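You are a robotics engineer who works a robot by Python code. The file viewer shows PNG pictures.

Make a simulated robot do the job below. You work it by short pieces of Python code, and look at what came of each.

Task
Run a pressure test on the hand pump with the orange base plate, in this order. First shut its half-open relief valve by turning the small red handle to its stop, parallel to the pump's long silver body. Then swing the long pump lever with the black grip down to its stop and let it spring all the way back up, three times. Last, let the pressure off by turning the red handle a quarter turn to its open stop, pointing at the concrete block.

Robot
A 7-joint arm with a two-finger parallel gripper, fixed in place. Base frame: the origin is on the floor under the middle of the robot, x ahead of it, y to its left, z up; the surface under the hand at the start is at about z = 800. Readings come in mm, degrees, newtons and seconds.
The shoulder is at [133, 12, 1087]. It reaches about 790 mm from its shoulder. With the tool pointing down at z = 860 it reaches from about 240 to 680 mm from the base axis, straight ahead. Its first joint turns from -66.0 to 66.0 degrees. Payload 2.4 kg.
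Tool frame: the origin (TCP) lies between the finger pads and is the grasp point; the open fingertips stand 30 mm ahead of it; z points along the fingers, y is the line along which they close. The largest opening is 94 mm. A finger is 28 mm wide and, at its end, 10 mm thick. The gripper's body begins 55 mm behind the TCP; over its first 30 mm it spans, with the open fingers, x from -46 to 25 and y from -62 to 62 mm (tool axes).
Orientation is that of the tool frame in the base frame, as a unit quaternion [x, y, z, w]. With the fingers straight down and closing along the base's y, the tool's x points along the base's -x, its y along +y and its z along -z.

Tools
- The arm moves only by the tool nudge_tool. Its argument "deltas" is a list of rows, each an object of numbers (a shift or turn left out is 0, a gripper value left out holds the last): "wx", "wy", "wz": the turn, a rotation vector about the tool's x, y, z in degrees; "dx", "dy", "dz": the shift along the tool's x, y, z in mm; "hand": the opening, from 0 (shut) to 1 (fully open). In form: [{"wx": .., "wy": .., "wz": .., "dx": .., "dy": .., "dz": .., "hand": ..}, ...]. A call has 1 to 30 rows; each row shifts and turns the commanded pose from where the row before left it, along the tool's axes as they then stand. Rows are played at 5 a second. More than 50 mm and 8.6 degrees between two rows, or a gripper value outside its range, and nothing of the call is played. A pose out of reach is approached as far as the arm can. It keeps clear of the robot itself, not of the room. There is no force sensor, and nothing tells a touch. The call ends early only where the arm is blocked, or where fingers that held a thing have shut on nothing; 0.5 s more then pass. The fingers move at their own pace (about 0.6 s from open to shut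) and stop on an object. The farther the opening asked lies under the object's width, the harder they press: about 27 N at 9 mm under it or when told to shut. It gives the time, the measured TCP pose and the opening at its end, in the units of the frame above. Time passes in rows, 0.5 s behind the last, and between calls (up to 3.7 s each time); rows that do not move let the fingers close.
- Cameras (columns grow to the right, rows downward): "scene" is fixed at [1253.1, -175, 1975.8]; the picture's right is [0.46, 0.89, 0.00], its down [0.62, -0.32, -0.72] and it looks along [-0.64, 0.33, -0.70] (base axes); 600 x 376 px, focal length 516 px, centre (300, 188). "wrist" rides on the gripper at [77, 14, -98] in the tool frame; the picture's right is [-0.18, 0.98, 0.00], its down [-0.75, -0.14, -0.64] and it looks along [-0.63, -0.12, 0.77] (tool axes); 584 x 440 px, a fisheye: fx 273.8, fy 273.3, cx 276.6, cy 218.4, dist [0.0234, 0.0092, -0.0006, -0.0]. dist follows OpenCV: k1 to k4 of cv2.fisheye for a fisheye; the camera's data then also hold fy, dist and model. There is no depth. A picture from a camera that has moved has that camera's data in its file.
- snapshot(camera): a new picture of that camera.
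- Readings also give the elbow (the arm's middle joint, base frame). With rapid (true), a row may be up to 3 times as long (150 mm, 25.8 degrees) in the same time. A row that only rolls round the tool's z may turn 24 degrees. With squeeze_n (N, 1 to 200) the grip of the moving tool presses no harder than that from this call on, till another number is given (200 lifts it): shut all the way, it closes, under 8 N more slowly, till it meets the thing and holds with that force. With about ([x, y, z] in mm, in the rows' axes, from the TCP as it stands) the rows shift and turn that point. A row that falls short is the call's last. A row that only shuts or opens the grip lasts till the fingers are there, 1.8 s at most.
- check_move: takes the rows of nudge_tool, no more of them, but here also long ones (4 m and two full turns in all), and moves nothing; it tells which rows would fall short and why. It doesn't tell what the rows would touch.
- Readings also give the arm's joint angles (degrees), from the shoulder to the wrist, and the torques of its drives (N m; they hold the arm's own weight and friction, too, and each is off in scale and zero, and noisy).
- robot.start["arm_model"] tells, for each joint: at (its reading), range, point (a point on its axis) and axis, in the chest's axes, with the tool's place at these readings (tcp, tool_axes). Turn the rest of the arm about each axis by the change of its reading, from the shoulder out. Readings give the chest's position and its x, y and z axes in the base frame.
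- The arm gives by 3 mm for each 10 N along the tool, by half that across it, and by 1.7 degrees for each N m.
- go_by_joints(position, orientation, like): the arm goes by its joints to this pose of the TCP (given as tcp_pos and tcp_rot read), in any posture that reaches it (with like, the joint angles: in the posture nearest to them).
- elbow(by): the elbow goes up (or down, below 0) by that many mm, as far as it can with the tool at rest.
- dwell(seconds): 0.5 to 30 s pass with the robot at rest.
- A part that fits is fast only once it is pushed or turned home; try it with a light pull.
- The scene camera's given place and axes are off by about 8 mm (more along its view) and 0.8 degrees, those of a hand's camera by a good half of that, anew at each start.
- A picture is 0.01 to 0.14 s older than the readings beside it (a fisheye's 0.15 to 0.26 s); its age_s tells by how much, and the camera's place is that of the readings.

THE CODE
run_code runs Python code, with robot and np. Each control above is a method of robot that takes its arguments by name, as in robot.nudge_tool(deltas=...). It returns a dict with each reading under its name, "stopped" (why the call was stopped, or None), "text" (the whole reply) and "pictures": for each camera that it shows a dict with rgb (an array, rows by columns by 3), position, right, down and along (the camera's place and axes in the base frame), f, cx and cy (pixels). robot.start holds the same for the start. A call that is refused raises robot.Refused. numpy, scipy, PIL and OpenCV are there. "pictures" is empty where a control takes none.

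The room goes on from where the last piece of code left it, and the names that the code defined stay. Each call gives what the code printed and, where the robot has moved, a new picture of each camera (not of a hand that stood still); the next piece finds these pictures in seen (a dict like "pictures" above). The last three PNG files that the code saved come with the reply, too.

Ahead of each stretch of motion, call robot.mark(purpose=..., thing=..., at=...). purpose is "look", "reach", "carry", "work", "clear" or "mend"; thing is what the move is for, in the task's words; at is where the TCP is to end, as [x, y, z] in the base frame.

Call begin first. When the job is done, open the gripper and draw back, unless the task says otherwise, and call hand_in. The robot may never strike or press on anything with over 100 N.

Request:
begin()

```text
The code runs in /workdir/runs/start0.
clock: 0.0
tcp_pos: [293.6, 184.7, 1341.0]
tcp_rot: [0.001, 1.0, 0.0, 0.0]
opening: 93.7
joint angles: [-5.1, -42.2, -5.5, 73.3, 0.1, 112.2, 47.4]
joint torques: [-0.47, -0.16, -3.62, -3.35, 0.0, 0.06, -0.04]
elbow: [133.9, 13.4, 1411.6]
chest position: [1.4, -0.7, 1120.3]
chest axes: [[1.0, 0.0, 0.0], [0.0, 1.0, 0.0], [0.0, 0.0, 1.0]]
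at 0 s; pictures: scene, wrist
```

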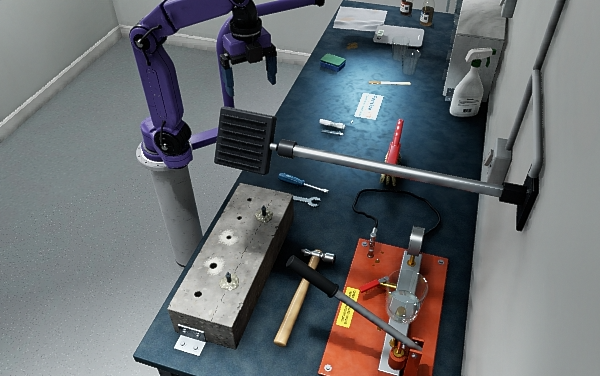

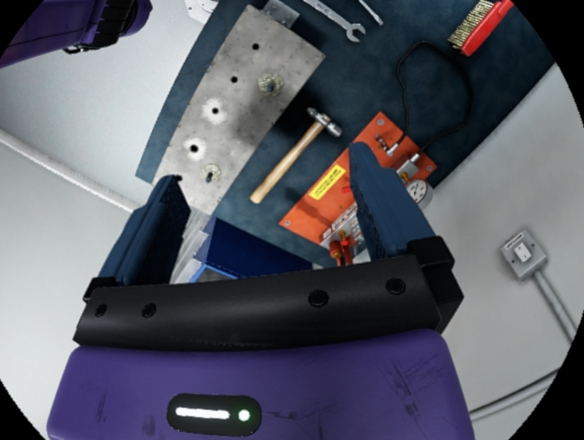

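```python
import json, cv2
from PIL import Image
s=robot.start
print(s.keys())
print(s['text'])
print(json.dumps(s['arm_model'],default=str))
for k,p in s['pictures'].items():
    print(k,{a:b for a,b in p.items() if a!='rgb'})
def big(p,name,box=None,sc=3):
    im=Image.fromarray(np.asarray(p['rgb']).astype(np.uint8))
    if box: im=im.crop(box)
    im=im.resize((int(im.width*sc),int(im.height*sc)),Image.LANCZOS); im.save(name)
big(s['pictures']['scene'],'a.png',None,2.5)
big(s['pictures']['scene'],'b.png',(270,200,470,376),6)
big(s['pictures']['wrist'],'c.png',None,2.5)
```

```text
dict_keys(['stopped', 'text', 'clock', 'tcp_pos', 'tcp_rot', 'opening', 'joint angles', 'joint torques', 'elbow', 'chest position', 'chest axes', 'pictures', 'arm_model'])
clock: 0.0
tcp_pos: [293.6, 184.7, 1341.0]
tcp_rot: [0.001, 1.0, 0.0, 0.0]
opening: 93.7
joint angles: [-5.1, -42.2, -5.5, 73.3, 0.1, 112.2, 47.4]
joint torques: [-0.47, -0.16, -3.62, -3.35, 0.0, 0.06, -0.04]
elbow: [133.9, 13.4, 1411.6]
chest position: [1.4, -0.7, 1120.3]
chest axes: [[1.0, 0.0, 0.0], [0.0, 1.0, 0.0], [0.0, 0.0, 1.0]]
{"at": [-5.11, -42.16, -5.54, 73.31, 0.07, 112.17, 47.36], "range": [[-64.0, 64.0], [-129.0, 129.0], [-84.0, 118.0], [2.0, 147.0], [-164.0, 164.0], [-115.0, 115.0], [-172.0, 172.0]], "point": [[0.0, 0.0, -113.0], [133.5, 11.9, -33.0], [133.5, 11.9, 0.0], [132.3, 10.7, 292.4], [179.5, 61.8, 349.5], [294.3, 186.1, 418.6], [294.3, 186.2, 355.6]], "axis": [[0.0, 0.0, -1.0], [0.0, 0.0, -1.0], [-0.7345, 0.6786, 0.0], [-0.7345, 0.6786, 0.0], [0.6282, 0.6799, 0.3783], [-0.7348, 0.6783, 0.0011], [-0.0001, 0.0015, -1.0]], "slides": [false, false, false, false, false, false, false], "tcp": [294.3, 186.4, 220.6], "tool_axes": [[-1.0, 0.0012, 0.0001], [0.0012, 1.0, 0.0015], [-0.0001, 0.0015, -1.0]]}
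scene {'position': array([1253.1, -175. , 1975.8]), 'right': array([0.4604, 0.8877, 0.    ]), 'down': array([ 0.6182, -0.3206, -0.7177]), 'along': array([-0.6372,  0.3304, -0.6963]), 'f': 516.5, 'cx': 300.0, 'cy': 188.0, 'age_s': 0.115}
wrist {'position': array([ 216.7,  200.9, 1438.1]), 'right': array([0.1849, 0.9827, 0.0018]), 'down': array([ 0.7535, -0.1431,  0.6417]), 'along': array([ 0.6309, -0.1173, -0.7669]), 'f': 273.8, 'cx': 276.6, 'cy': 218.4, 'fy': 273.3, 'dist': array([ 0.0234,  0.0092, -0.0006, -0.    ]), 'model': 'fisheye', 'age_s': 0.222}
at 0 s; pictures: a.png, b.png, c.png
```

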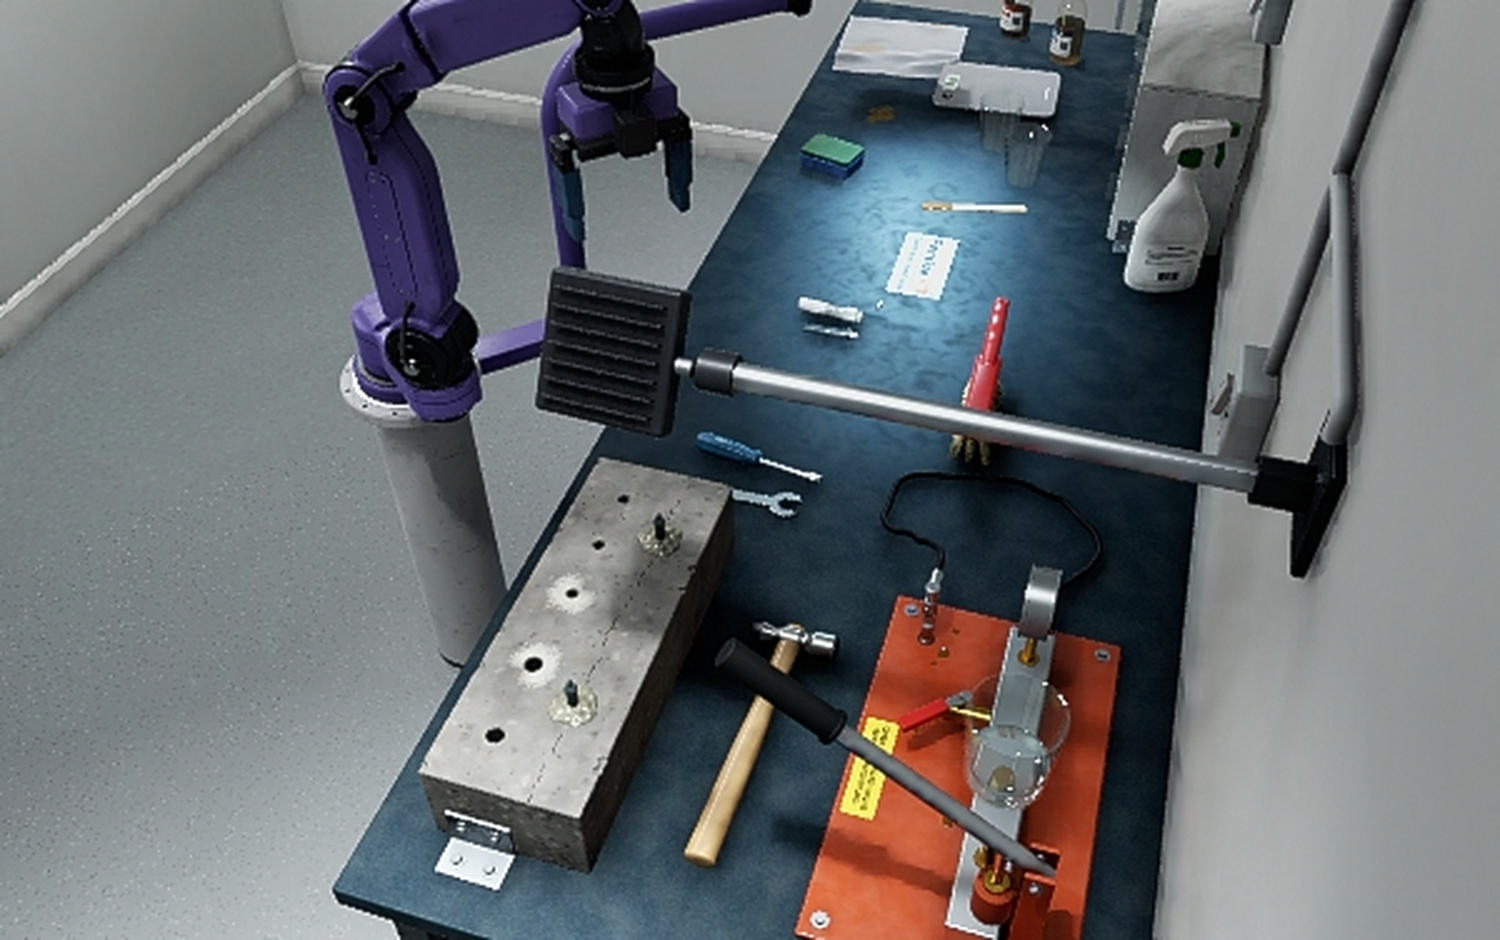

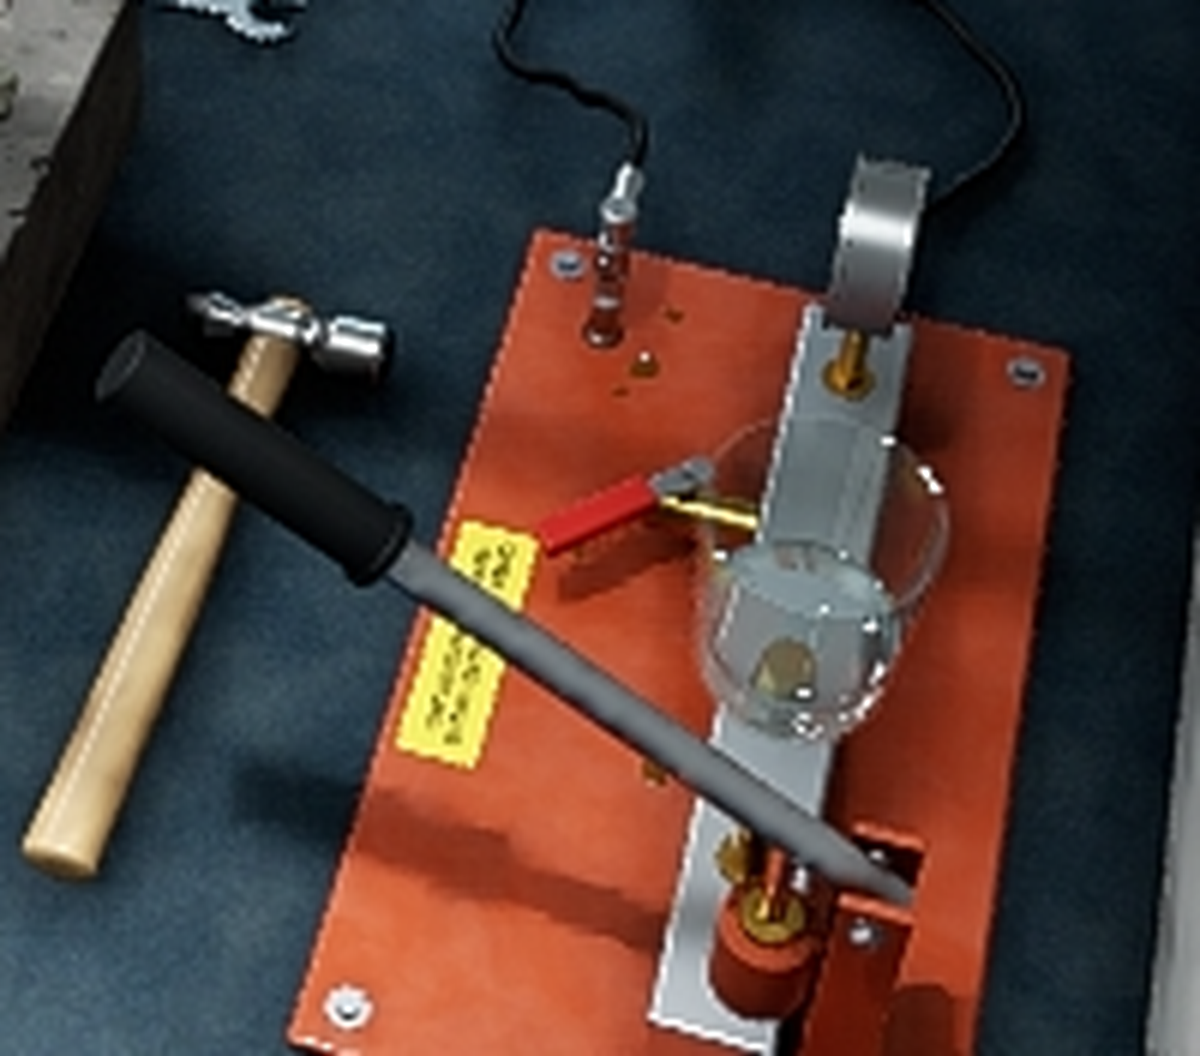

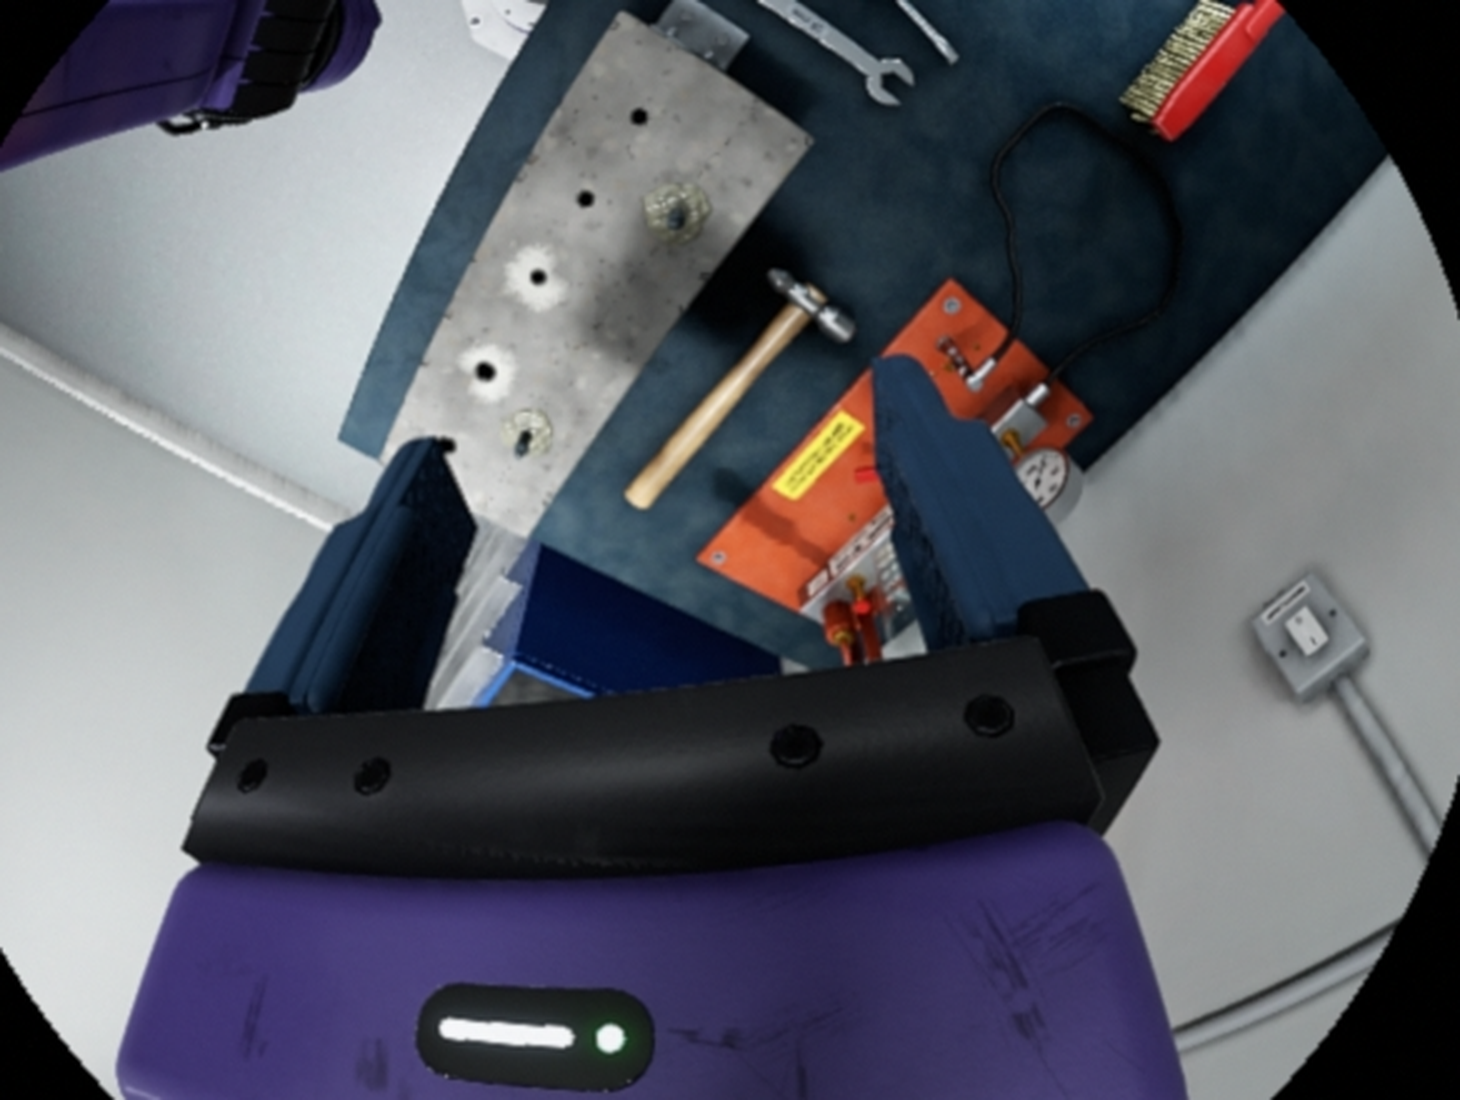

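```python
from scipy.spatial.transform import Rotation as R
def ray(p,u,v):
    if p.get('model')=='fisheye':
        K=np.array([[p['f'],0,p['cx']],[0,p['fy'],p['cy']],[0,0,1.]])
        x=(u-p['cx'])/p['f']; y=(v-p['cy'])/p['fy']; td=np.hypot(x,y); k=p['dist']; t=td
        for _ in range(20): t=td/(1+k[0]*t**2+k[1]*t**4+k[2]*t**6+k[3]*t**8)
        c=np.array([np.sin(t)*x/max(td,1e-9),np.sin(t)*y/max(td,1e-9),np.cos(t)])
    else:
        c=np.array([(u-p['cx'])/p['f'],(v-p['cy'])/p['f'],1.])
    d=c[0]*np.array(p['right'])+c[1]*np.array(p['down'])+c[2]*np.array(p['along'])
    return np.array(p['position'],float),d/np.linalg.norm(d)
def proj(p,X):
    d=np.array(X,float)-p['position']; c=np.array([d@p['right'],d@p['down'],d@p['along']])
    if p.get('model')=='fisheye':
        r=np.hypot(c[0],c[1]); t=np.arctan2(r,c[2]); k=p['dist']; td=t*(1+k[0]*t**2+k[1]*t**4+k[2]*t**6+k[3]*t**8)
        return np.array([p['cx']+p['f']*td*c[0]/r,p['cy']+p['fy']*td*c[1]/r])
    return np.array([p['cx']+p['f']*c[0]/c[2],p['cy']+p['f']*c[1]/c[2]])
def atz(p,u,v,z):
    o,d=ray(p,u,v); return o+d*(z-o[2])/d[2]
def tri(obs):
    A=np.zeros((3,3));b=np.zeros(3);rs=[ray(*o) for o in obs]
    for o,d in rs:
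        M=np.eye(3)-np.outer(d,d);A+=M;b+=M@o
    X=np.linalg.solve(A,b)
    return X.round(1),[round(float(np.linalg.norm(np.cross(X-o,d))),1) for o,d in rs]
S0=s['pictures']['scene'];W0=s['pictures']['wrist']
np.set_printoptions(suppress=True,precision=2,linewidth=150)
prs={'hole1':((623,498),(639,117)),'hole2':((598,545),(586,199)),'hole3':((572,593),(538,277)),'hole4':((533,664),(485,371)),
'bolt near-left':((911,610),(952,305)),'bolt far':((1102,655),(1074,420)),'bolt 3':((820,919),(719,556)),'hammer end':((701,858),(638,498)),
'red tip':((900,724),(858,475)),'block corner':((733,487),(815,139)),'wrench':((790,503),(893,82)),'platecorner':((899,596),(951,279)),'platecorner3':((796,934),(698,557))}
for k,(a,b) in prs.items():
    print(k,tri([(S0,a[0]/2.5,a[1]/2.5),(W0,b[0]/2.5,b[1]/2.5)]))
for k,a in {'wall/bench1':(1153,935),'wall/bench2':(1210,350),'bench corner':(335,890),'bench edge':(850,5)}.items():
    print(k,atz(S0,a[0]/2.5,a[1]/2.5,800))
big(W0,'c.png',(260,90,460,290),6)
```

```text
hole1 (array([252.1, 167.5, 915.5]), [10.2, 10.2])
hole2 (array([304.5, 114.9, 913.2]), [9.7, 9.7])
hole3 (array([356.8,  62.7, 914.3]), [10.1, 10.1])
hole4 (array([426.2,  -7.5, 913.7]), [9.7, 9.7])
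bolt near-left (array([479.9, 427.1, 807.1]), [10.2, 10.2])
bolt far (array([636.2, 583.6, 806.4]), [9.9, 9.9])
bolt 3 (array([760.6, 144.2, 808.7]), [10.4, 10.4])
hammer end (array([652.7,  69.7, 815.1]), [10.9, 10.9])
red tip (array([635.8, 309.3, 857.7]), [9.7, 9.7])
block corner (array([289.7, 291.1, 906.5]), [10.2, 10.2])
wrench (array([258.3, 384.6, 804.9]), [12.5, 12.5])
platecorner (array([453.2, 427.5, 804. ]), [10.4, 10.4])
platecorner3 (array([761.1, 118. , 804.2]), [10.3, 10.3])
wall/bench1 [919.5  430.91 800.  ]
wall/bench2 [ 262.12 1088.26  800.  ]
bench corner [ 514.43 -249.84  800.  ]
bench edge [-960.14 1206.92  800.  ]
at 0 s; pictures: c.png
```

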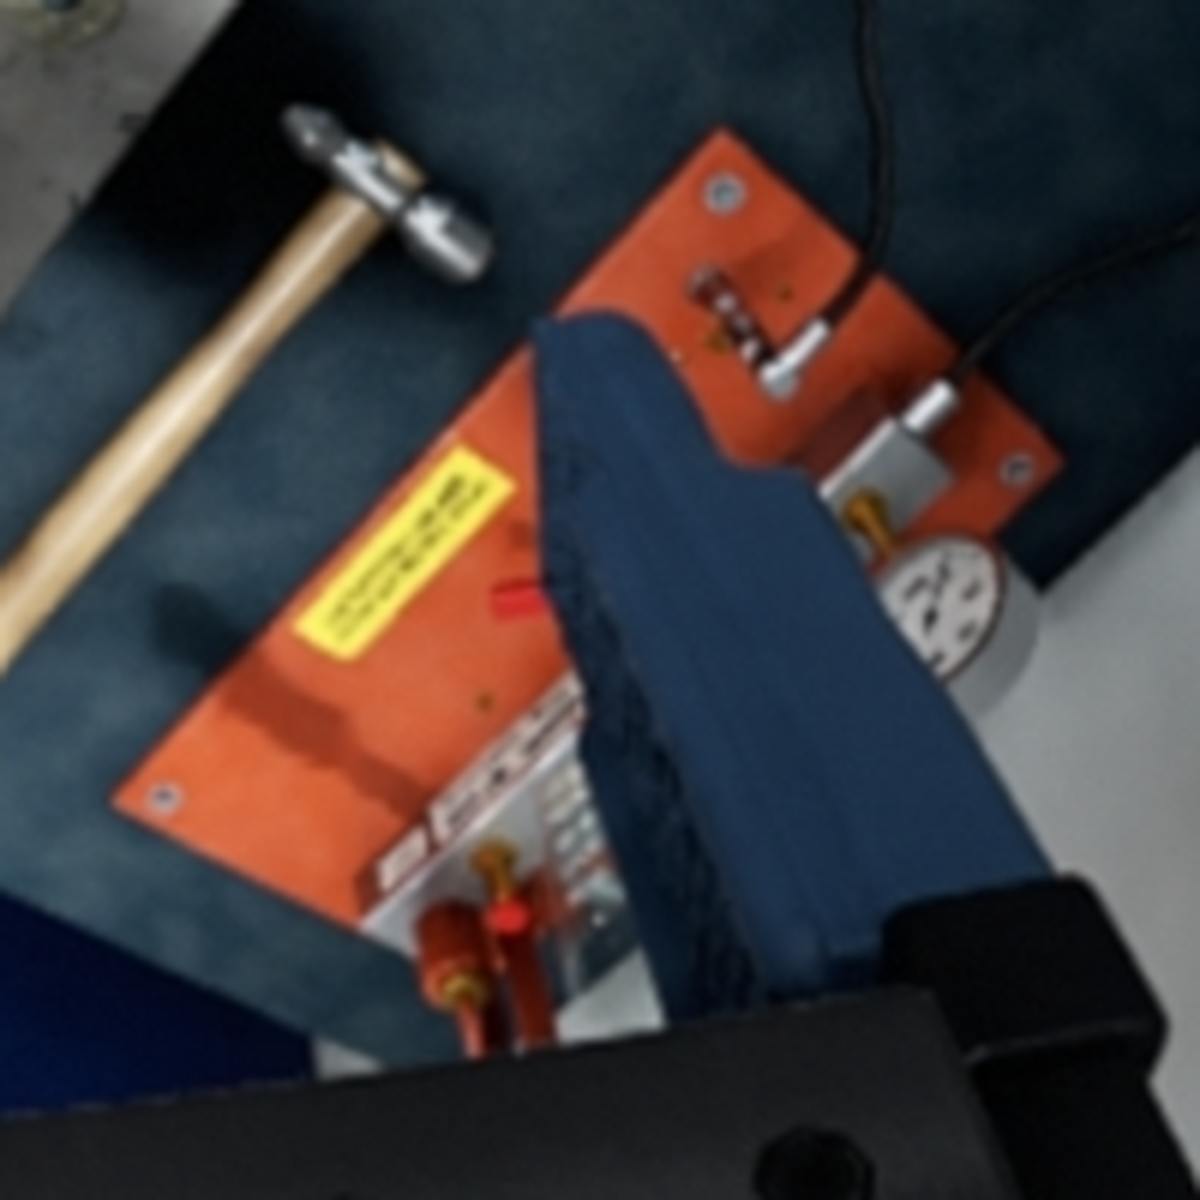

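```python
U=np.array([1,1,0])/2**.5;V=np.array([-1,1,0])/2**.5;Z=np.array([0,0,1.])
B=np.stack([U,V,Z],1)
def tob(X): return B.T@np.array(X,float)
def frb(x): return B@np.array(x,float)
def atpl(p,u,v,n,c):
    o,d=ray(p,u,v); return o+d*(c-o@n)/(d@n)
print('cam',tob(S0['position']),'tcp',tob(s['tcp_pos']),'shoulder',tob([133,12,1087]))
m=tob(atpl(S0,1320/2.5,497/2.5,U,950));print('lamp mount',m)
for k,a in {'arm0':(1255,478),'arm1':(735,377),'h1':(555,268),'h2':(690,293),'h3':(668,435),'h4':(537,405),'hc':(610,350)}.items():
    print(k,tob(atpl(S0,a[0]/2.5,a[1]/2.5,V,m[1])),tob(atz(S0,a[0]/2.5,a[1]/2.5,m[2])))
def sb(x,y): return (270+x/6,200+y/6)
for k,a,z in [('body near l',(650,1020),850),('body near r',(775,1050),850),('body far l',(805,305),850),('body far r',(912,320),850),('pivot',(690,475),860),('tip',(540,540),860),('cyl base',(762,975),850),('cup base',(785,670),860)]:
    print(k,tob(atz(S0,*sb(*a),z)))
for vv in (-380,-400,-420):
  for k,a in [('grip end',(122,365)),('grip start',(385,545)),('rod end',(910,890)),('plunger',(775,915))]:
    print(vv,k,tob(atpl(S0,*sb(*a),V,vv)))
```

```text
cam [  762.33 -1009.82  1975.8 ] tcp [ 338.21  -77.   1341.  ] shoulder [ 102.53  -85.56 1087.  ]
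lamp mount [ 950.   -285.58 1334.81]
arm0 [ 904.93 -285.58 1340.02] [ 906.1  -279.64 1334.81]
arm1 [ 520.58 -285.58 1334.96] [ 520.53 -285.41 1334.81]
h1 [ 378.16 -285.58 1406.07] [ 330.1  -194.99 1334.81]
h2 [ 486.32 -285.58 1406.87] [ 451.36 -193.84 1334.81]
h3 [ 462.05 -285.58 1258.09] [ 494.15 -363.   1334.81]
h4 [ 345.01 -285.58 1259.8 ] [ 388.73 -361.45 1334.81]
hc [ 417.19 -285.58 1336.39] [ 416.34 -283.79 1334.81]
body near l [ 764.45 -421.41  850.  ]
body near r [ 812.1 -418.9  850. ]
body far l [763.64 -55.32 850.  ]
body far r [812.17 -49.21 850.  ]
pivot [ 731.26 -173.63  860.  ]
tip [ 676.26 -226.66  860.  ]
cyl base [ 802.12 -390.22  850.  ]
cup base [ 787.45 -258.91  860.  ]
-380 grip end [ 541.49 -380.   1117.1 ]
-380 grip start [ 639.03 -380.   1051.81]
-380 rod end [ 845.95 -380.    921.99]
-380 plunger [ 801.61 -380.    878.35]
-400 grip end [ 548.5  -400.   1144.36]
-400 grip start [ 642.95 -400.   1081.15]
-400 rod end [ 843.3  -400.    955.45]
-400 plunger [ 800.36 -400.    913.2 ]
-420 grip end [ 555.51 -420.   1171.63]
-420 grip start [ 646.86 -420.   1110.49]
-420 rod end [ 840.64 -420.    988.92]
-420 plunger [ 799.12 -420.    948.05]
at 0 s; pictures: none, as the robot has not moved
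```

```python
big(S0,'a.png',(460,40,580,250),6)
big(W0,'b.png',(470,210,584,440),5)
big(S0,'c.png',(190,0,330,190),6)
```

```text
at 0 s; pictures: a.png, b.png, c.png
```

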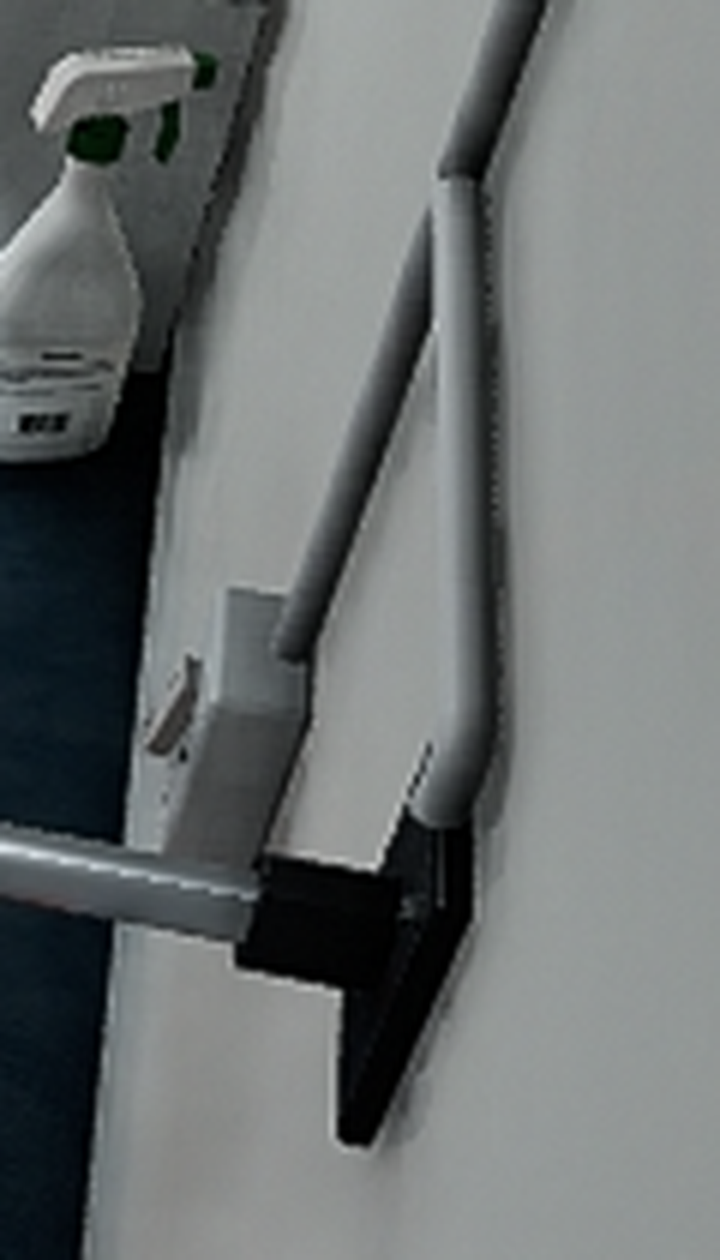

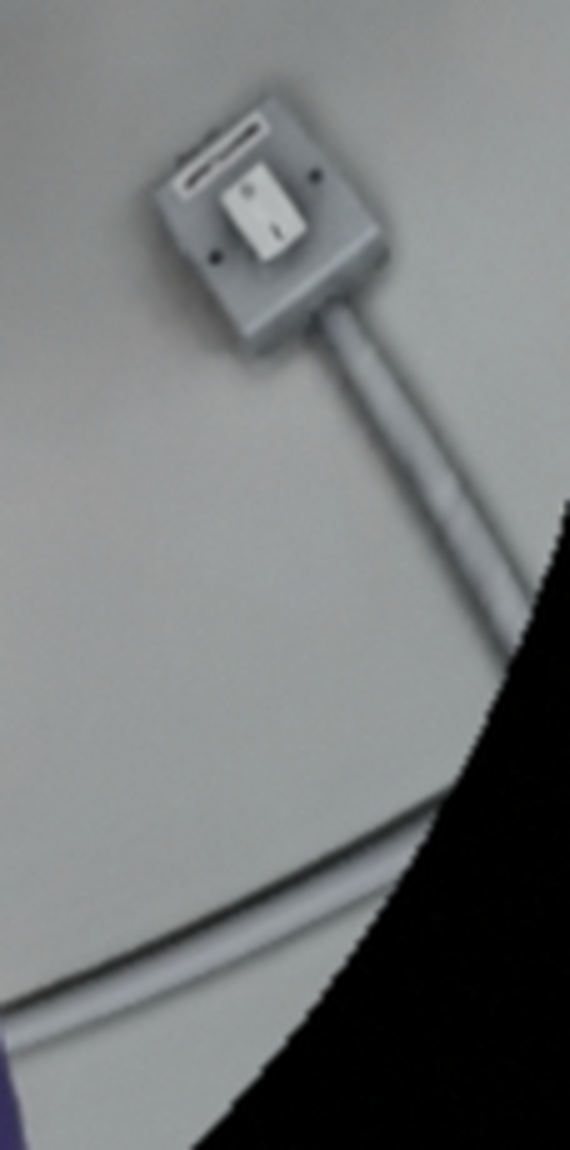

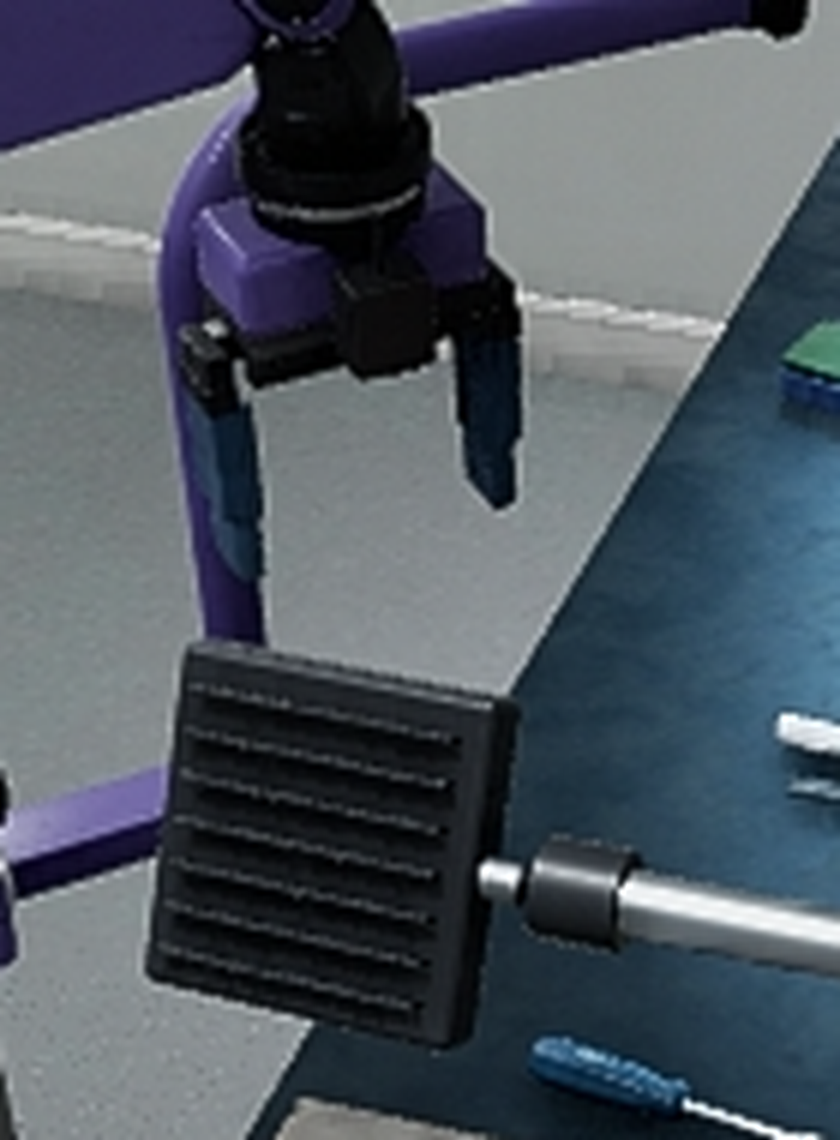

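```python
from scipy.optimize import least_squares
# views: name -> (picture, tool pos, tool rot) ; scene has None
views={'S':(S0,None,None),'W0':(W0,np.array(s['tcp_pos']),R.from_quat(s['tcp_rot']).as_matrix())}
obs={}
for k,(a,b) in prs.items(): obs[k]={'S':(a[0]/2.5,a[1]/2.5),'W0':(b[0]/2.5,b[1]/2.5)}
del obs['wrench']
obs['sw_tl']={'S':(460+225/6,40+590/6),'W0':(470+382/5,210+228/5)}
obs['sw_tr']={'S':(460+215/6,40+705/6),'W0':(470+247/5,210+338/5)}
obs['rocker']={'S':(460+170/6,40+705/6),'W0':(470+263/5,210+212/5)}
known={}  # points of known place seen by the scene camera: (X, uv)
T0=np.array(s['tcp_pos']);R0=R.from_quat(s['tcp_rot']).as_matrix()
known['f+']=(T0+R0@[0,51,30],(190+500/6,507/6))
known['f-']=(T0+R0@[0,-51,30],(190+243/6,582/6))
zpri={'bolt near-left':808,'bolt far':808,'bolt 3':808,'platecorner':805,'platecorner3':805}
def adj(p,x,Rt=None):
    q=dict(p)
    if Rt is None: dR=R.from_rotvec(np.radians(x[3:6])).as_matrix(); dp=x[:3]
    else: dR=R.from_rotvec(Rt@np.radians(x[3:6])).as_matrix(); dp=Rt@x[:3]
    q['position']=p['position']+dp
    for a in('right','down','along'): q[a]=dR@p[a]
    return q
def bundle(verbose=True):
    global cal,P
    names=[k for k in obs if len(obs[k])>1]
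    X0=[tri([(views[v][0],*uv) for v,uv in obs[k].items()])[0] for k in names]
    def cams(x): return {v:adj(p,x[:6] if Rt is None else x[6:12],Rt) for v,(p,t,Rt) in views.items()}
    def res(x):
        C=cams(x); r=[x[:3]/6,x[3:6]/0.55,x[6:9]/3,x[9:12]/0.3]
        for i,k in enumerate(names):
            X=x[13+3*i:16+3*i]
            for v,uv in obs[k].items(): r.append((proj(C[v],X)-uv)/(0.6 if v=='S' else 1.0))
            if k in zpri: r.append([(X[2]-zpri[k]-x[12])/1.5])
        r.append([x[12]/8])
        for k,(X,uv) in known.items(): r.append((proj(C['S'],X)-uv)/1.5)
        return np.concatenate(r)
    o=least_squares(res,np.concatenate([np.zeros(13)]+X0),loss='soft_l1')
    cal=o.x[:12]; C=cams(o.x); P={k:o.x[13+3*i:16+3*i] for i,k in enumerate(names)}
    if verbose:
        print('cal',o.x[:13])
        for k in names: print(k,tob(P[k]),{v:(proj(C[v],P[k])-uv).round(1).tolist() for v,uv in obs[k].items()})
        for k,(X,uv) in known.items(): print(k,proj(C['S'],X)-uv)
    return C
C=bundle()
print('wall',tob(atz(C['S'],1153/2.5,935/2.5,800)),tob(atz(C['S'],1210/2.5,350/2.5,800)),tob(atz(C['W0'],260+1045/6,90+590/6,800)))
for uu in (945,955,965,975):
    print(uu,'conduit W',tob(atpl(C['W0'],470+200/5,210+945/5,U,uu-10)),'S',tob(atpl(C['S'],460+465/6,40+720/6,U,uu-10)),tob(atpl(C['S'],460+457/6,40+180/6,U,uu-10)),'mount',tob(atpl(C['S'],460+395/6,40+935/6,U,uu-10)))
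```

```text
cal [-2.57  0.18  3.58 -0.8   0.34  0.08  0.59  1.3  -0.84 -0.09  0.03 -0.03  4.22]
hole1 [288.41 -61.24 920.13] {'S': [-0.1, 0.0], 'W0': [0.1, 0.0]}
hole2 [ 288.14 -135.14  917.15] {'S': [0.1, 0.0], 'W0': [-0.2, -0.0]}
hole3 [ 288.11 -208.78  917.68] {'S': [0.0, 0.0], 'W0': [-0.0, -0.0]}
hole4 [ 287.44 -307.54  916.62] {'S': [0.1, 0.0], 'W0': [-0.3, -0.0]}
bolt near-left [630.09 -39.11 812.53] {'S': [-0.0, 0.2], 'W0': [0.2, -0.3]}
bolt far [849.08 -39.61 812.2 ] {'S': [-0.0, 0.0], 'W0': [0.1, 0.0]}
bolt 3 [ 629.99 -435.7   812.1 ] {'S': [-0.0, -0.0], 'W0': [0.0, 0.2]}
hammer end [ 501.65 -412.25  818.17] {'S': [-0.1, 0.0], 'W0': [0.2, 0.0]}
red tip [ 657.74 -231.03  861.86] {'S': [-0.0, 0.0], 'W0': [0.0, 0.0]}
block corner [401.82  -1.55 913.5 ] {'S': [-0.2, 0.1], 'W0': [0.4, 0.0]}
platecorner [611.61 -20.06 809.55] {'S': [-0.0, 0.2], 'W0': [0.3, -0.3]}
platecorner3 [ 611.9  -455.12  808.84] {'S': [0.0, -0.1], 'W0': [-0.2, 0.5]}
sw_tl [ 904.79   48.03 1201.43] {'S': [0.0, -0.1], 'W0': [-0.3, -0.1]}
sw_tr [ 904.16  -25.13 1201.98] {'S': [0.1, -0.2], 'W0': [-0.6, -0.2]}
rocker [ 893.2    11.84 1167.59] {'S': [-0.1, 0.2], 'W0': [0.5, 0.2]}
f+ [-0.88 -0.59]
f- [ 1.45 -1.27]
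wall [ 935.3  -351.49  800.  ] [933.24 569.   800.  ] [933.69 -74.67 800.  ]
945 conduit W [ 935.   -152.05 1408.75] S [ 935.   -260.15 1398.16] [ 935.     37.39 1398.02] mount [ 935.   -279.   1330.41]
955 conduit W [ 945.   -154.28 1408.28] S [ 945.   -217.27 1364.82] [ 945.     97.34 1364.68] mount [ 945.   -237.19 1293.19]
965 conduit W [ 955.   -156.5  1407.81] S [ 955.   -174.38 1331.49] [ 955.    157.29 1331.33] mount [ 955.   -195.39 1255.96]
975 conduit W [ 965.   -158.73 1407.34] S [ 965.   -131.5  1298.15] [ 965.    217.24 1297.99] mount [ 965.   -153.58 1218.74]
at 0 s; pictures: none, as the robot has not moved
```

```python
SC=C['S']
for k,a,z in [('body near l',(650,1020),855),('body near r',(775,1050),855),('body far l',(805,305),855),('body far r',(912,320),855),('pivot',(690,475),864),('tip',(540,540),862),('cyl base',(762,975),855),('cup base',(785,670),865)]:
    print(k,tob(atz(SC,*sb(*a),z)))
def wb(x,y): return (260+x/6,90+y/6)
for k,a,b in [('gauge base',(848,378),(865,510)),('plunger top',(773,918),(462,988)),('brass',(738,858),(493,860)),('body corner',(805,305),(897,420)),('elbow',(617,208),(780,382))]:
    X,e=tri([(SC,*sb(*a)),(C['W0'],*wb(*b))]);print(k,tob(X),e)
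for vv in (-385,-395):
  for k,a in [('grip end',(122,365)),('grip start',(385,545)),('rod end',(910,890)),('plunger',(775,915))]:
    print(vv,k,tob(atpl(SC,*sb(*a),V,vv)))
for k,a in [('cup rim c',(822,520)),('cup rim l',(698,520)),('cup rim r',(948,520)),('cup bot c',(797,640)),('l',(700,640)),('r',(895,640))]:
    print(k,tob(atpl(SC,*sb(*a),V,-258)))

am=s['arm_model']; chest=np.array(s['chest position'])
def fk(q):
    Rm=np.eye(3);t=np.zeros(3);pts=[]
    for i in range(7):
        a=np.array(am['axis'][i]);p=np.array(am['point'][i]);pts.append(Rm@p+t+chest)
        Ri=R.from_rotvec(a*np.radians(q[i]-am['at'][i])).as_matrix()
        t=Rm@(p-Ri@p)+t;Rm=Rm@Ri
    return Rm@np.array(am['tcp'])+t+chest,Rm@np.array(am['tool_axes']).T,np.array(pts)
def ori(tilt,az,roll):
    # bench axes: tool leans by tilt towards azimuth az (0 = at the wall), then rolls about its z
    R0_=np.array([[-1,0,0],[0,1,0],[0,0,-1.]])
    return B@R.from_euler('z',az,degrees=True).as_matrix()@R.from_euler('y',-tilt,degrees=True).as_matrix()@R0_@R.from_euler('z',roll,degrees=True).as_matrix()
cmd=[T0.copy(),R0.copy()]
def rows_from(poses,start=None):
    p,Rm=start if start is not None else cmd
    rows=[]
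    for e in poses:
        d=Rm.T@(e[0]-p);w=R.from_matrix(Rm.T@e[1]).as_rotvec(degrees=True)
        r=dict(dx=float(d[0]),dy=float(d[1]),dz=float(d[2]),wx=float(w[0]),wy=float(w[1]),wz=float(w[2]))
        if len(e)>2 and e[2] is not None: r['hand']=float(e[2])
        rows.append(r);p,Rm=e[0],e[1]
    return rows
for tilt in (0,10,20,30,40):
    for tip in [(680,-215,850),(720,-235,850)]:
        Rm=ori(tilt,-10,0); p=frb(tip)-30*Rm[:,2]
        r=robot.check_move(deltas=rows_from([(p,Rm)]))
        print(tilt,tip,r['text'])
```

```text
body near l [ 746.16 -428.24  855.  ]
body near r [ 793.59 -426.03  855.  ]
body far l [744.88 -65.37 855.  ]
body far r [793.09 -59.83 855.  ]
pivot [ 712.9  -181.44  864.  ]
tip [ 657.93 -232.19  862.  ]
cyl base [ 783.61 -397.51  855.  ]
cup base [ 768.97 -267.17  865.  ]
gauge base [769.83 -99.49 851.7 ] [0.7, 0.7]
plunger top [ 781.85 -397.32  897.2 ] [1.1, 1.1]
brass [ 766.5 -350.3  854.3] [0.8, 0.8]
body corner [745.57 -60.95 850.9 ] [1.1, 1.1]
elbow [654.57 -75.45 903.6 ] [0.4, 0.4]
-385 grip end [ 527.53 -385.   1122.8 ]
-385 grip start [ 623.82 -385.   1055.97]
-385 rod end [ 828.43 -385.    922.79]
-385 plunger [ 783.57 -385.    879.32]
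-395 grip end [ 531.27 -395.   1136.55]
-395 grip start [ 626.01 -395.   1070.8 ]
-395 rod end [ 827.35 -395.    939.75]
-395 plunger [ 783.2  -395.    896.98]
cup rim c [ 770.57 -258.    959.17]
cup rim l [ 723.38 -258.    939.39]
cup rim r [ 816.66 -258.    978.48]
cup bot c [ 771.19 -258.    874.68]
l [ 732.64 -258.    857.13]
r [ 808.89 -258.    891.84]
0 (680, -215, 850) would fall short: row 1 (row 1: the arm can't take that pose from this posture; short by 28.0 mm and 2.0 degrees; no clear posture reaches the last pose from here; it does with the tool turned by [15.0, -3.0, 0.0] degrees about the base axes)
0 (720, -235, 850) would fall short: row 1 (row 1: the arm can't take that pose from this posture; short by 93.0 mm and 6.0 degrees; no clear posture reaches the last pose from here; it does with the tool turned by [17.0, -25.0, 0.0] degrees about the base axes)
10 (680, -215, 850) every row is in reach
10 (720, -235, 850) would fall short: row 1 (row 1: the arm can't take that pose from this posture; short by 36.0 mm and 2.0 degrees; no clear posture reaches the last pose from here; it does with the tool turned by [9.0, -12.0, 0.0] degrees about the base axes)
20 (680, -215, 850) every row is in reach
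20 (720, -235, 850) every row is in reach
30 (680, -215, 850) every row is in reach
30 (720, -235, 850) every row is in reach
40 (680, -215, 850) every row is in reach
40 (720, -235, 850) every row is in reach
at 0 s; pictures: scene, wrist
```

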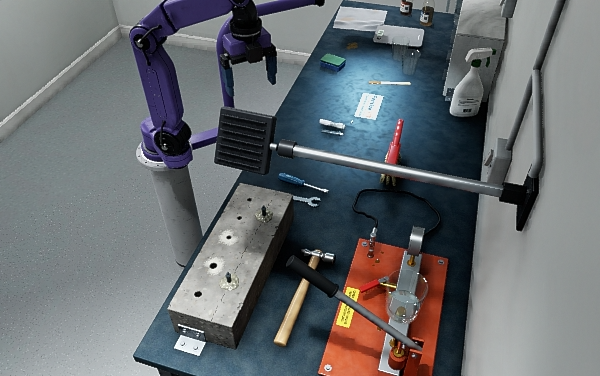

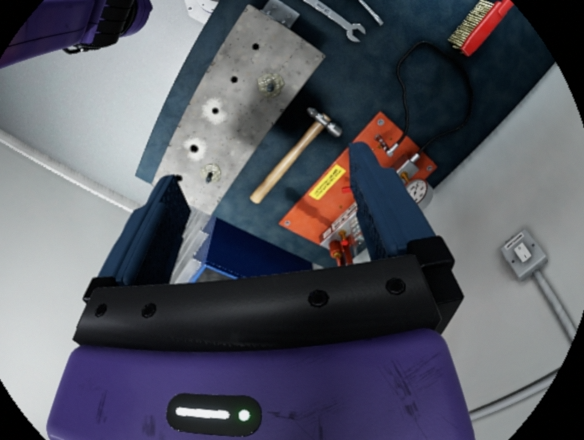

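```python
camT=R0.T@(W0['position']-T0); camA={a:R0.T@W0[a] for a in('right','down','along')}
def wcam(p,Rm):
    q=dict(W0);q['position']=p+Rm@camT
    for a in camA:q[a]=Rm@camA[a]
    return q
def zdir(tilt,az):
    t,a=np.radians([tilt,az]);return np.array([np.sin(t)*np.cos(a),np.sin(t)*np.sin(a),-np.cos(t)])
def orix(tilt,az,xaz):
    # tool z leans (tilt, az); tool x as near as can be to the level direction xaz (bench azimuths)
    z=zdir(tilt,az);h=np.array([np.cos(np.radians(xaz)),np.sin(np.radians(xaz)),0]);x=h-z*(h@z);x/=np.linalg.norm(x)
    return B@np.stack([x,np.cross(z,x),z],1)
key={'pivot':(713,-181,864),'tip':(658,-232,862),'cup':(769,-262,965),'gripend':(531,-396,1137),'gripstart':(626,-396,1071),'hinge':(827,-396,940)}
for p,o in [((440,-100,1230),(15,-30,160)),((480,-110,1180),(20,-30,165)),((500,-115,1150),(25,-30,165)),((540,-130,1080),(28,-30,180)),((625,-175,960),(30,-45,222))]:
    c=wcam(frb(p),orix(*o));print(p,o,tob(c['position']),{k:proj(c,frb(x)).round().tolist() for k,x in key.items()})
# gripper body's size from the start picture
Wt=dict(W0);Wt['position']=camT;Wt.update(camA)
X_=np.array([1.,0,0])
for k,a,xx in [('bar l',(215,745),23),('bar r',(1065,690),23),('bar l2',(185,850),25),('bar r2',(1100,800),25),('purple l',(130,1040),25),('purple r',(1180,1080),25),('ftip l',(440,440),5),('ftip r',(876,360),5),('f l',(476,525),-14),('f r',(880,470),-5)]:
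    print(k,atpl(Wt,a[0]/2.5,a[1]/2.5,X_,xx))
```

```text
(440, -100, 1230) (15, -30, 160) [ 353.5   -47.79 1303.46] {'pivot': [307.0, 151.0], 'tip': [273.0, 142.0], 'cup': [287.0, 214.0], 'gripend': [132.0, 255.0], 'gripstart': [184.0, 244.0], 'hinge': [251.0, 234.0]}
(480, -110, 1180) (20, -30, 165) [ 384.62  -61.47 1244.44] {'pivot': [299.0, 136.0], 'tip': [261.0, 123.0], 'cup': [271.0, 205.0], 'gripend': [88.0, 249.0], 'gripstart': [151.0, 235.0], 'hinge': [230.0, 221.0]}
(500, -115, 1150) (25, -30, 165) [ 399.77  -64.55 1204.9 ] {'pivot': [299.0, 121.0], 'tip': [258.0, 107.0], 'cup': [268.0, 196.0], 'gripend': [71.0, 251.0], 'gripstart': [140.0, 230.0], 'hinge': [225.0, 209.0]}
(540, -130, 1080) (28, -30, 180) [ 430.23  -99.74 1131.38] {'pivot': [288.0, 129.0], 'tip': [245.0, 100.0], 'cup': [229.0, 205.0], 'gripend': [-22.0, 241.0], 'gripstart': [70.0, 220.0], 'hinge': [178.0, 203.0]}
(625, -175, 960) (30, -45, 222) [ 524.89 -182.55 1034.33] {'pivot': [279.0, 184.0], 'tip': [262.0, 106.0], 'cup': [132.0, 222.0], 'gripend': [-299.0, 32.0], 'gripstart': [-114.0, 91.0], 'hinge': [78.0, 158.0]}
bar l [ 23.   -56.45 -57.86]
bar r [ 23.    42.47 -61.11]
bar l2 [ 25.   -50.8  -74.08]
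bar r2 [ 25.    40.58 -74.11]
purple l [ 25.   -48.72 -96.23]
purple r [ 25.    39.84 -97.48]
ftip l [  5.   -61.73  46.36]
ftip r [ 5.   47.11 48.9 ]
f l [-14.   -55.5   33.68]
f r [-5.   40.55 18.2 ]
at 0 s; pictures: none, as the robot has not moved
```

```python
def seg(p0,R0_,p1,R1,h0=None,h1=None,step=35,ang=6.5,ease=True,nmin=2):
    w=R.from_matrix(R0_.T@R1).as_rotvec()
    n=max(nmin,int(np.ceil(max(np.linalg.norm(p1-p0)/step,np.degrees(np.linalg.norm(w))/ang)*(1.25 if ease else 1))))
    out=[]
    for i in range(1,n+1):
        t=i/n
        if ease:t=0.5*t+0.5*(3*t*t-2*t**3)
        out.append((p0+(p1-p0)*t,R0_@R.from_rotvec(w*t).as_matrix(),None if h1 is None else h0+(h1-h0)*t))
    return out
log=[]
def play(poses,check=True,**kw):
    rows=rows_from(poses)
    if check:
        c=robot.check_move(deltas=rows)
        if 'every row is in reach' not in c['text']: print('NOT PLAYED',c['text']);return None
    r=robot.nudge_tool(deltas=rows,**kw)
    cmd[0],cmd[1]=poses[-1][0].copy(),poses[-1][1].copy()
    Rm=R.from_quat(r['tcp_rot']).as_matrix()
    print(r['text']);print('stopped',r['stopped'],'| bench tcp',tob(r['tcp_pos']),'err',tob(np.array(r['tcp_pos'])-cmd[0]),'rot err',tob(R.from_matrix(Rm@cmd[1].T).as_rotvec(degrees=True)),'elbow',tob(r['elbow']))
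    log.append((cmd[0].copy(),cmd[1].copy(),r))
    return r
def addview(name,r):
    p=robot.snapshot(camera='wrist')['pictures']['wrist']
    views[name]=(p,np.array(r['tcp_pos']),R.from_quat(r['tcp_rot']).as_matrix());return p
p1=frb((485,-110,1170));R1=orix(20,-30,168)
robot.mark(purpose='reach',thing='small red handle of the relief valve',at=frb((665,-200,882)).tolist())
r=play(seg(cmd[0],cmd[1],p1,R1,1.0,0.4))
W1=addview('W1',r);big(W1,'a.png',None,2.5)
```

```text
clock: 2.2
tcp_pos: [422.4, 265.7, 1167.5]
tcp_rot: [-0.289, 0.942, -0.007, 0.171]
opening: 37.6
joint angles: [-0.1, -48.0, 8.4, 97.8, -12.6, 57.7, 19.3]
joint torques: [-0.55, -0.16, -6.78, -3.78, -0.25, -0.28, 0.02]
elbow: [182.2, 52.3, 1406.3]
joints allow a turn about the tool's z of: [160.0, -190.0]
chest position: [1.4, -0.7, 1120.3]
chest axes: [[1.0, 0.0, 0.0], [0.0, 1.0, 0.0], [0.0, 0.0, 1.0]]
stopped None | bench tcp [ 486.56 -110.8  1167.5 ] err [ 1.56 -0.8  -2.5 ] rot err [0.05 0.31 0.02] elbow [ 165.82  -91.85 1406.3 ]
at 2 s; pictures: scene, wrist, a.png
```

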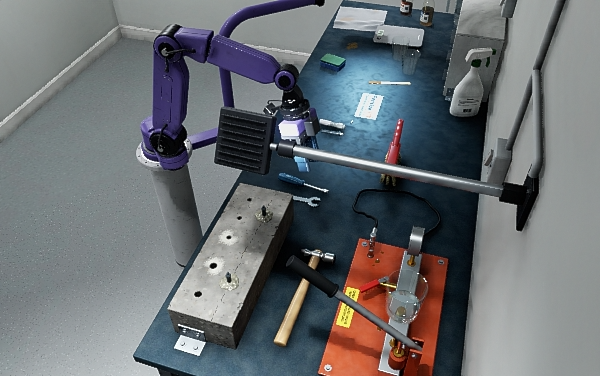

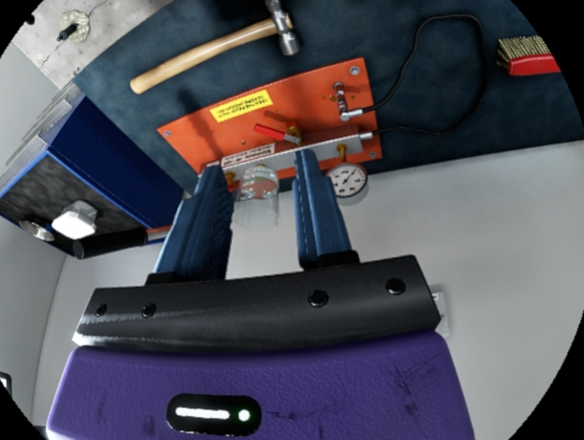

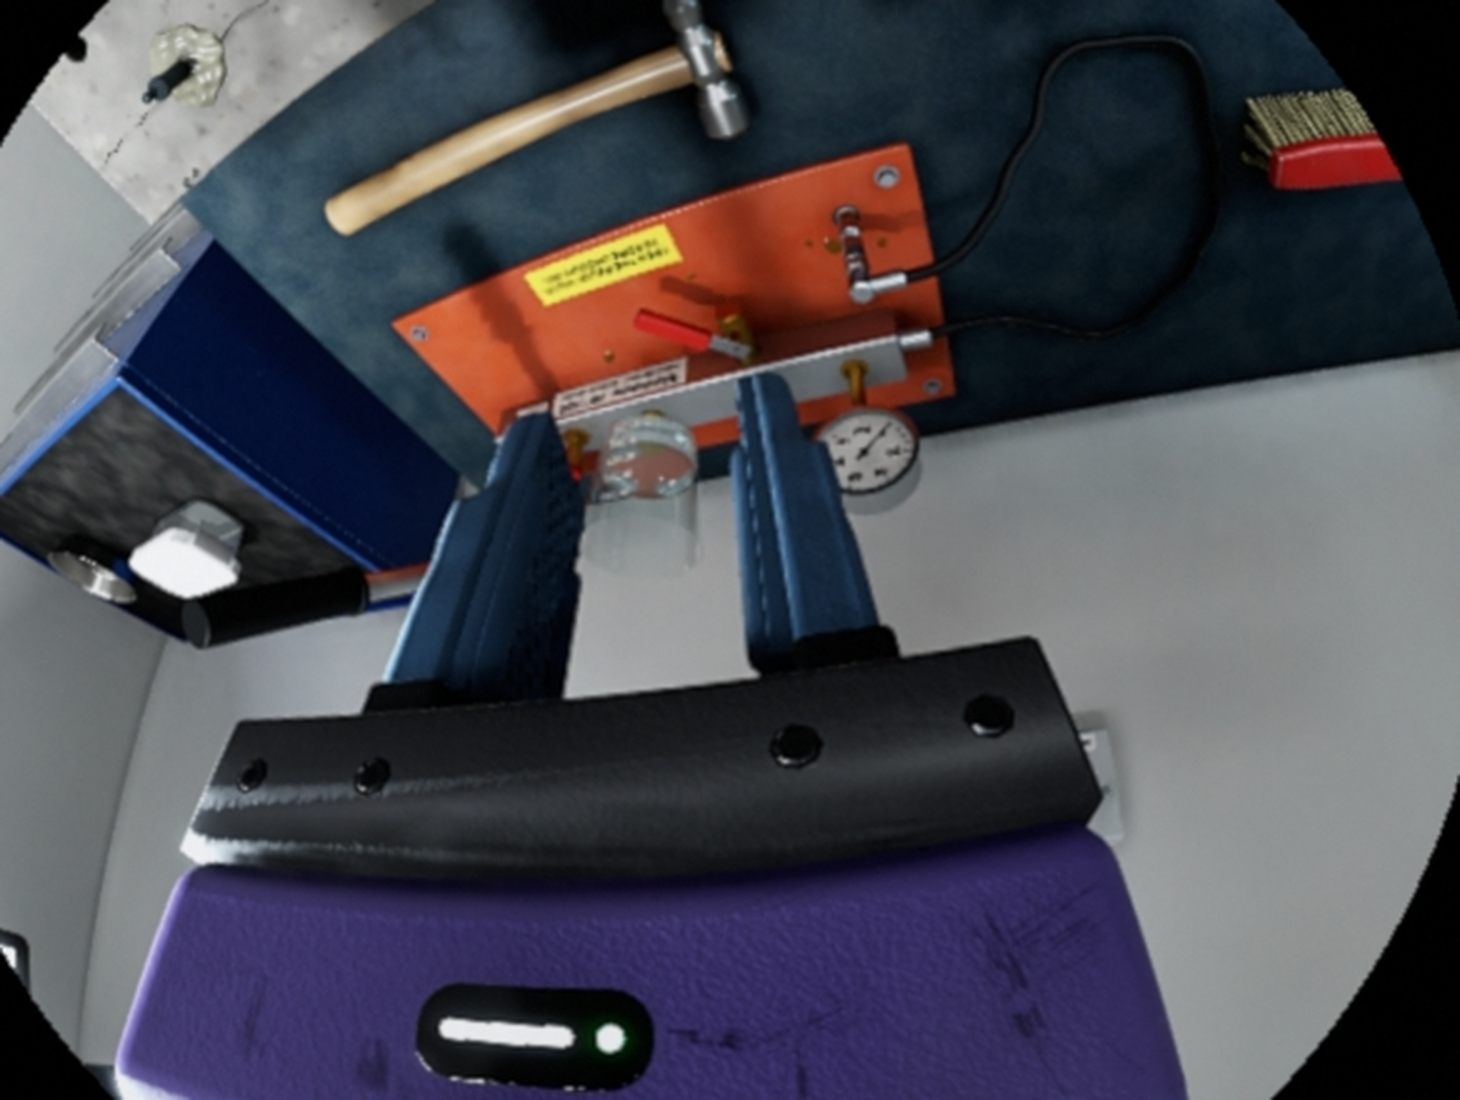

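```python
sn=robot.snapshot(camera='wrist');print(sn['text']);print(sn['pictures']['wrist']['position'],W1['position'],wcam(views['W1'][1],views['W1'][2])['position'])
def avg(cam,n=6):
    ps=[robot.snapshot(camera=cam)['pictures'][cam] for _ in range(n)]
    q=dict(ps[-1]);q['rgb']=np.mean([p['rgb'] for p in ps],0);return q
def gam(p,g=0.6):
    q=dict(p);q['rgb']=255*(np.asarray(p['rgb'])/255.)**g;return q
big(W1,'a.png',(210,50,400,240),7)
big(gam(W1),'b.png',(60,200,180,280),8)
big(S0,'c.png',(345,260,440,335),12)
```

```text
taken
[ 323.7  227.8 1235.6] [ 323.7  227.8 1235.6] [ 322.45  228.68 1232.65]
at 2 s; pictures: a.png, b.png, c.png
```

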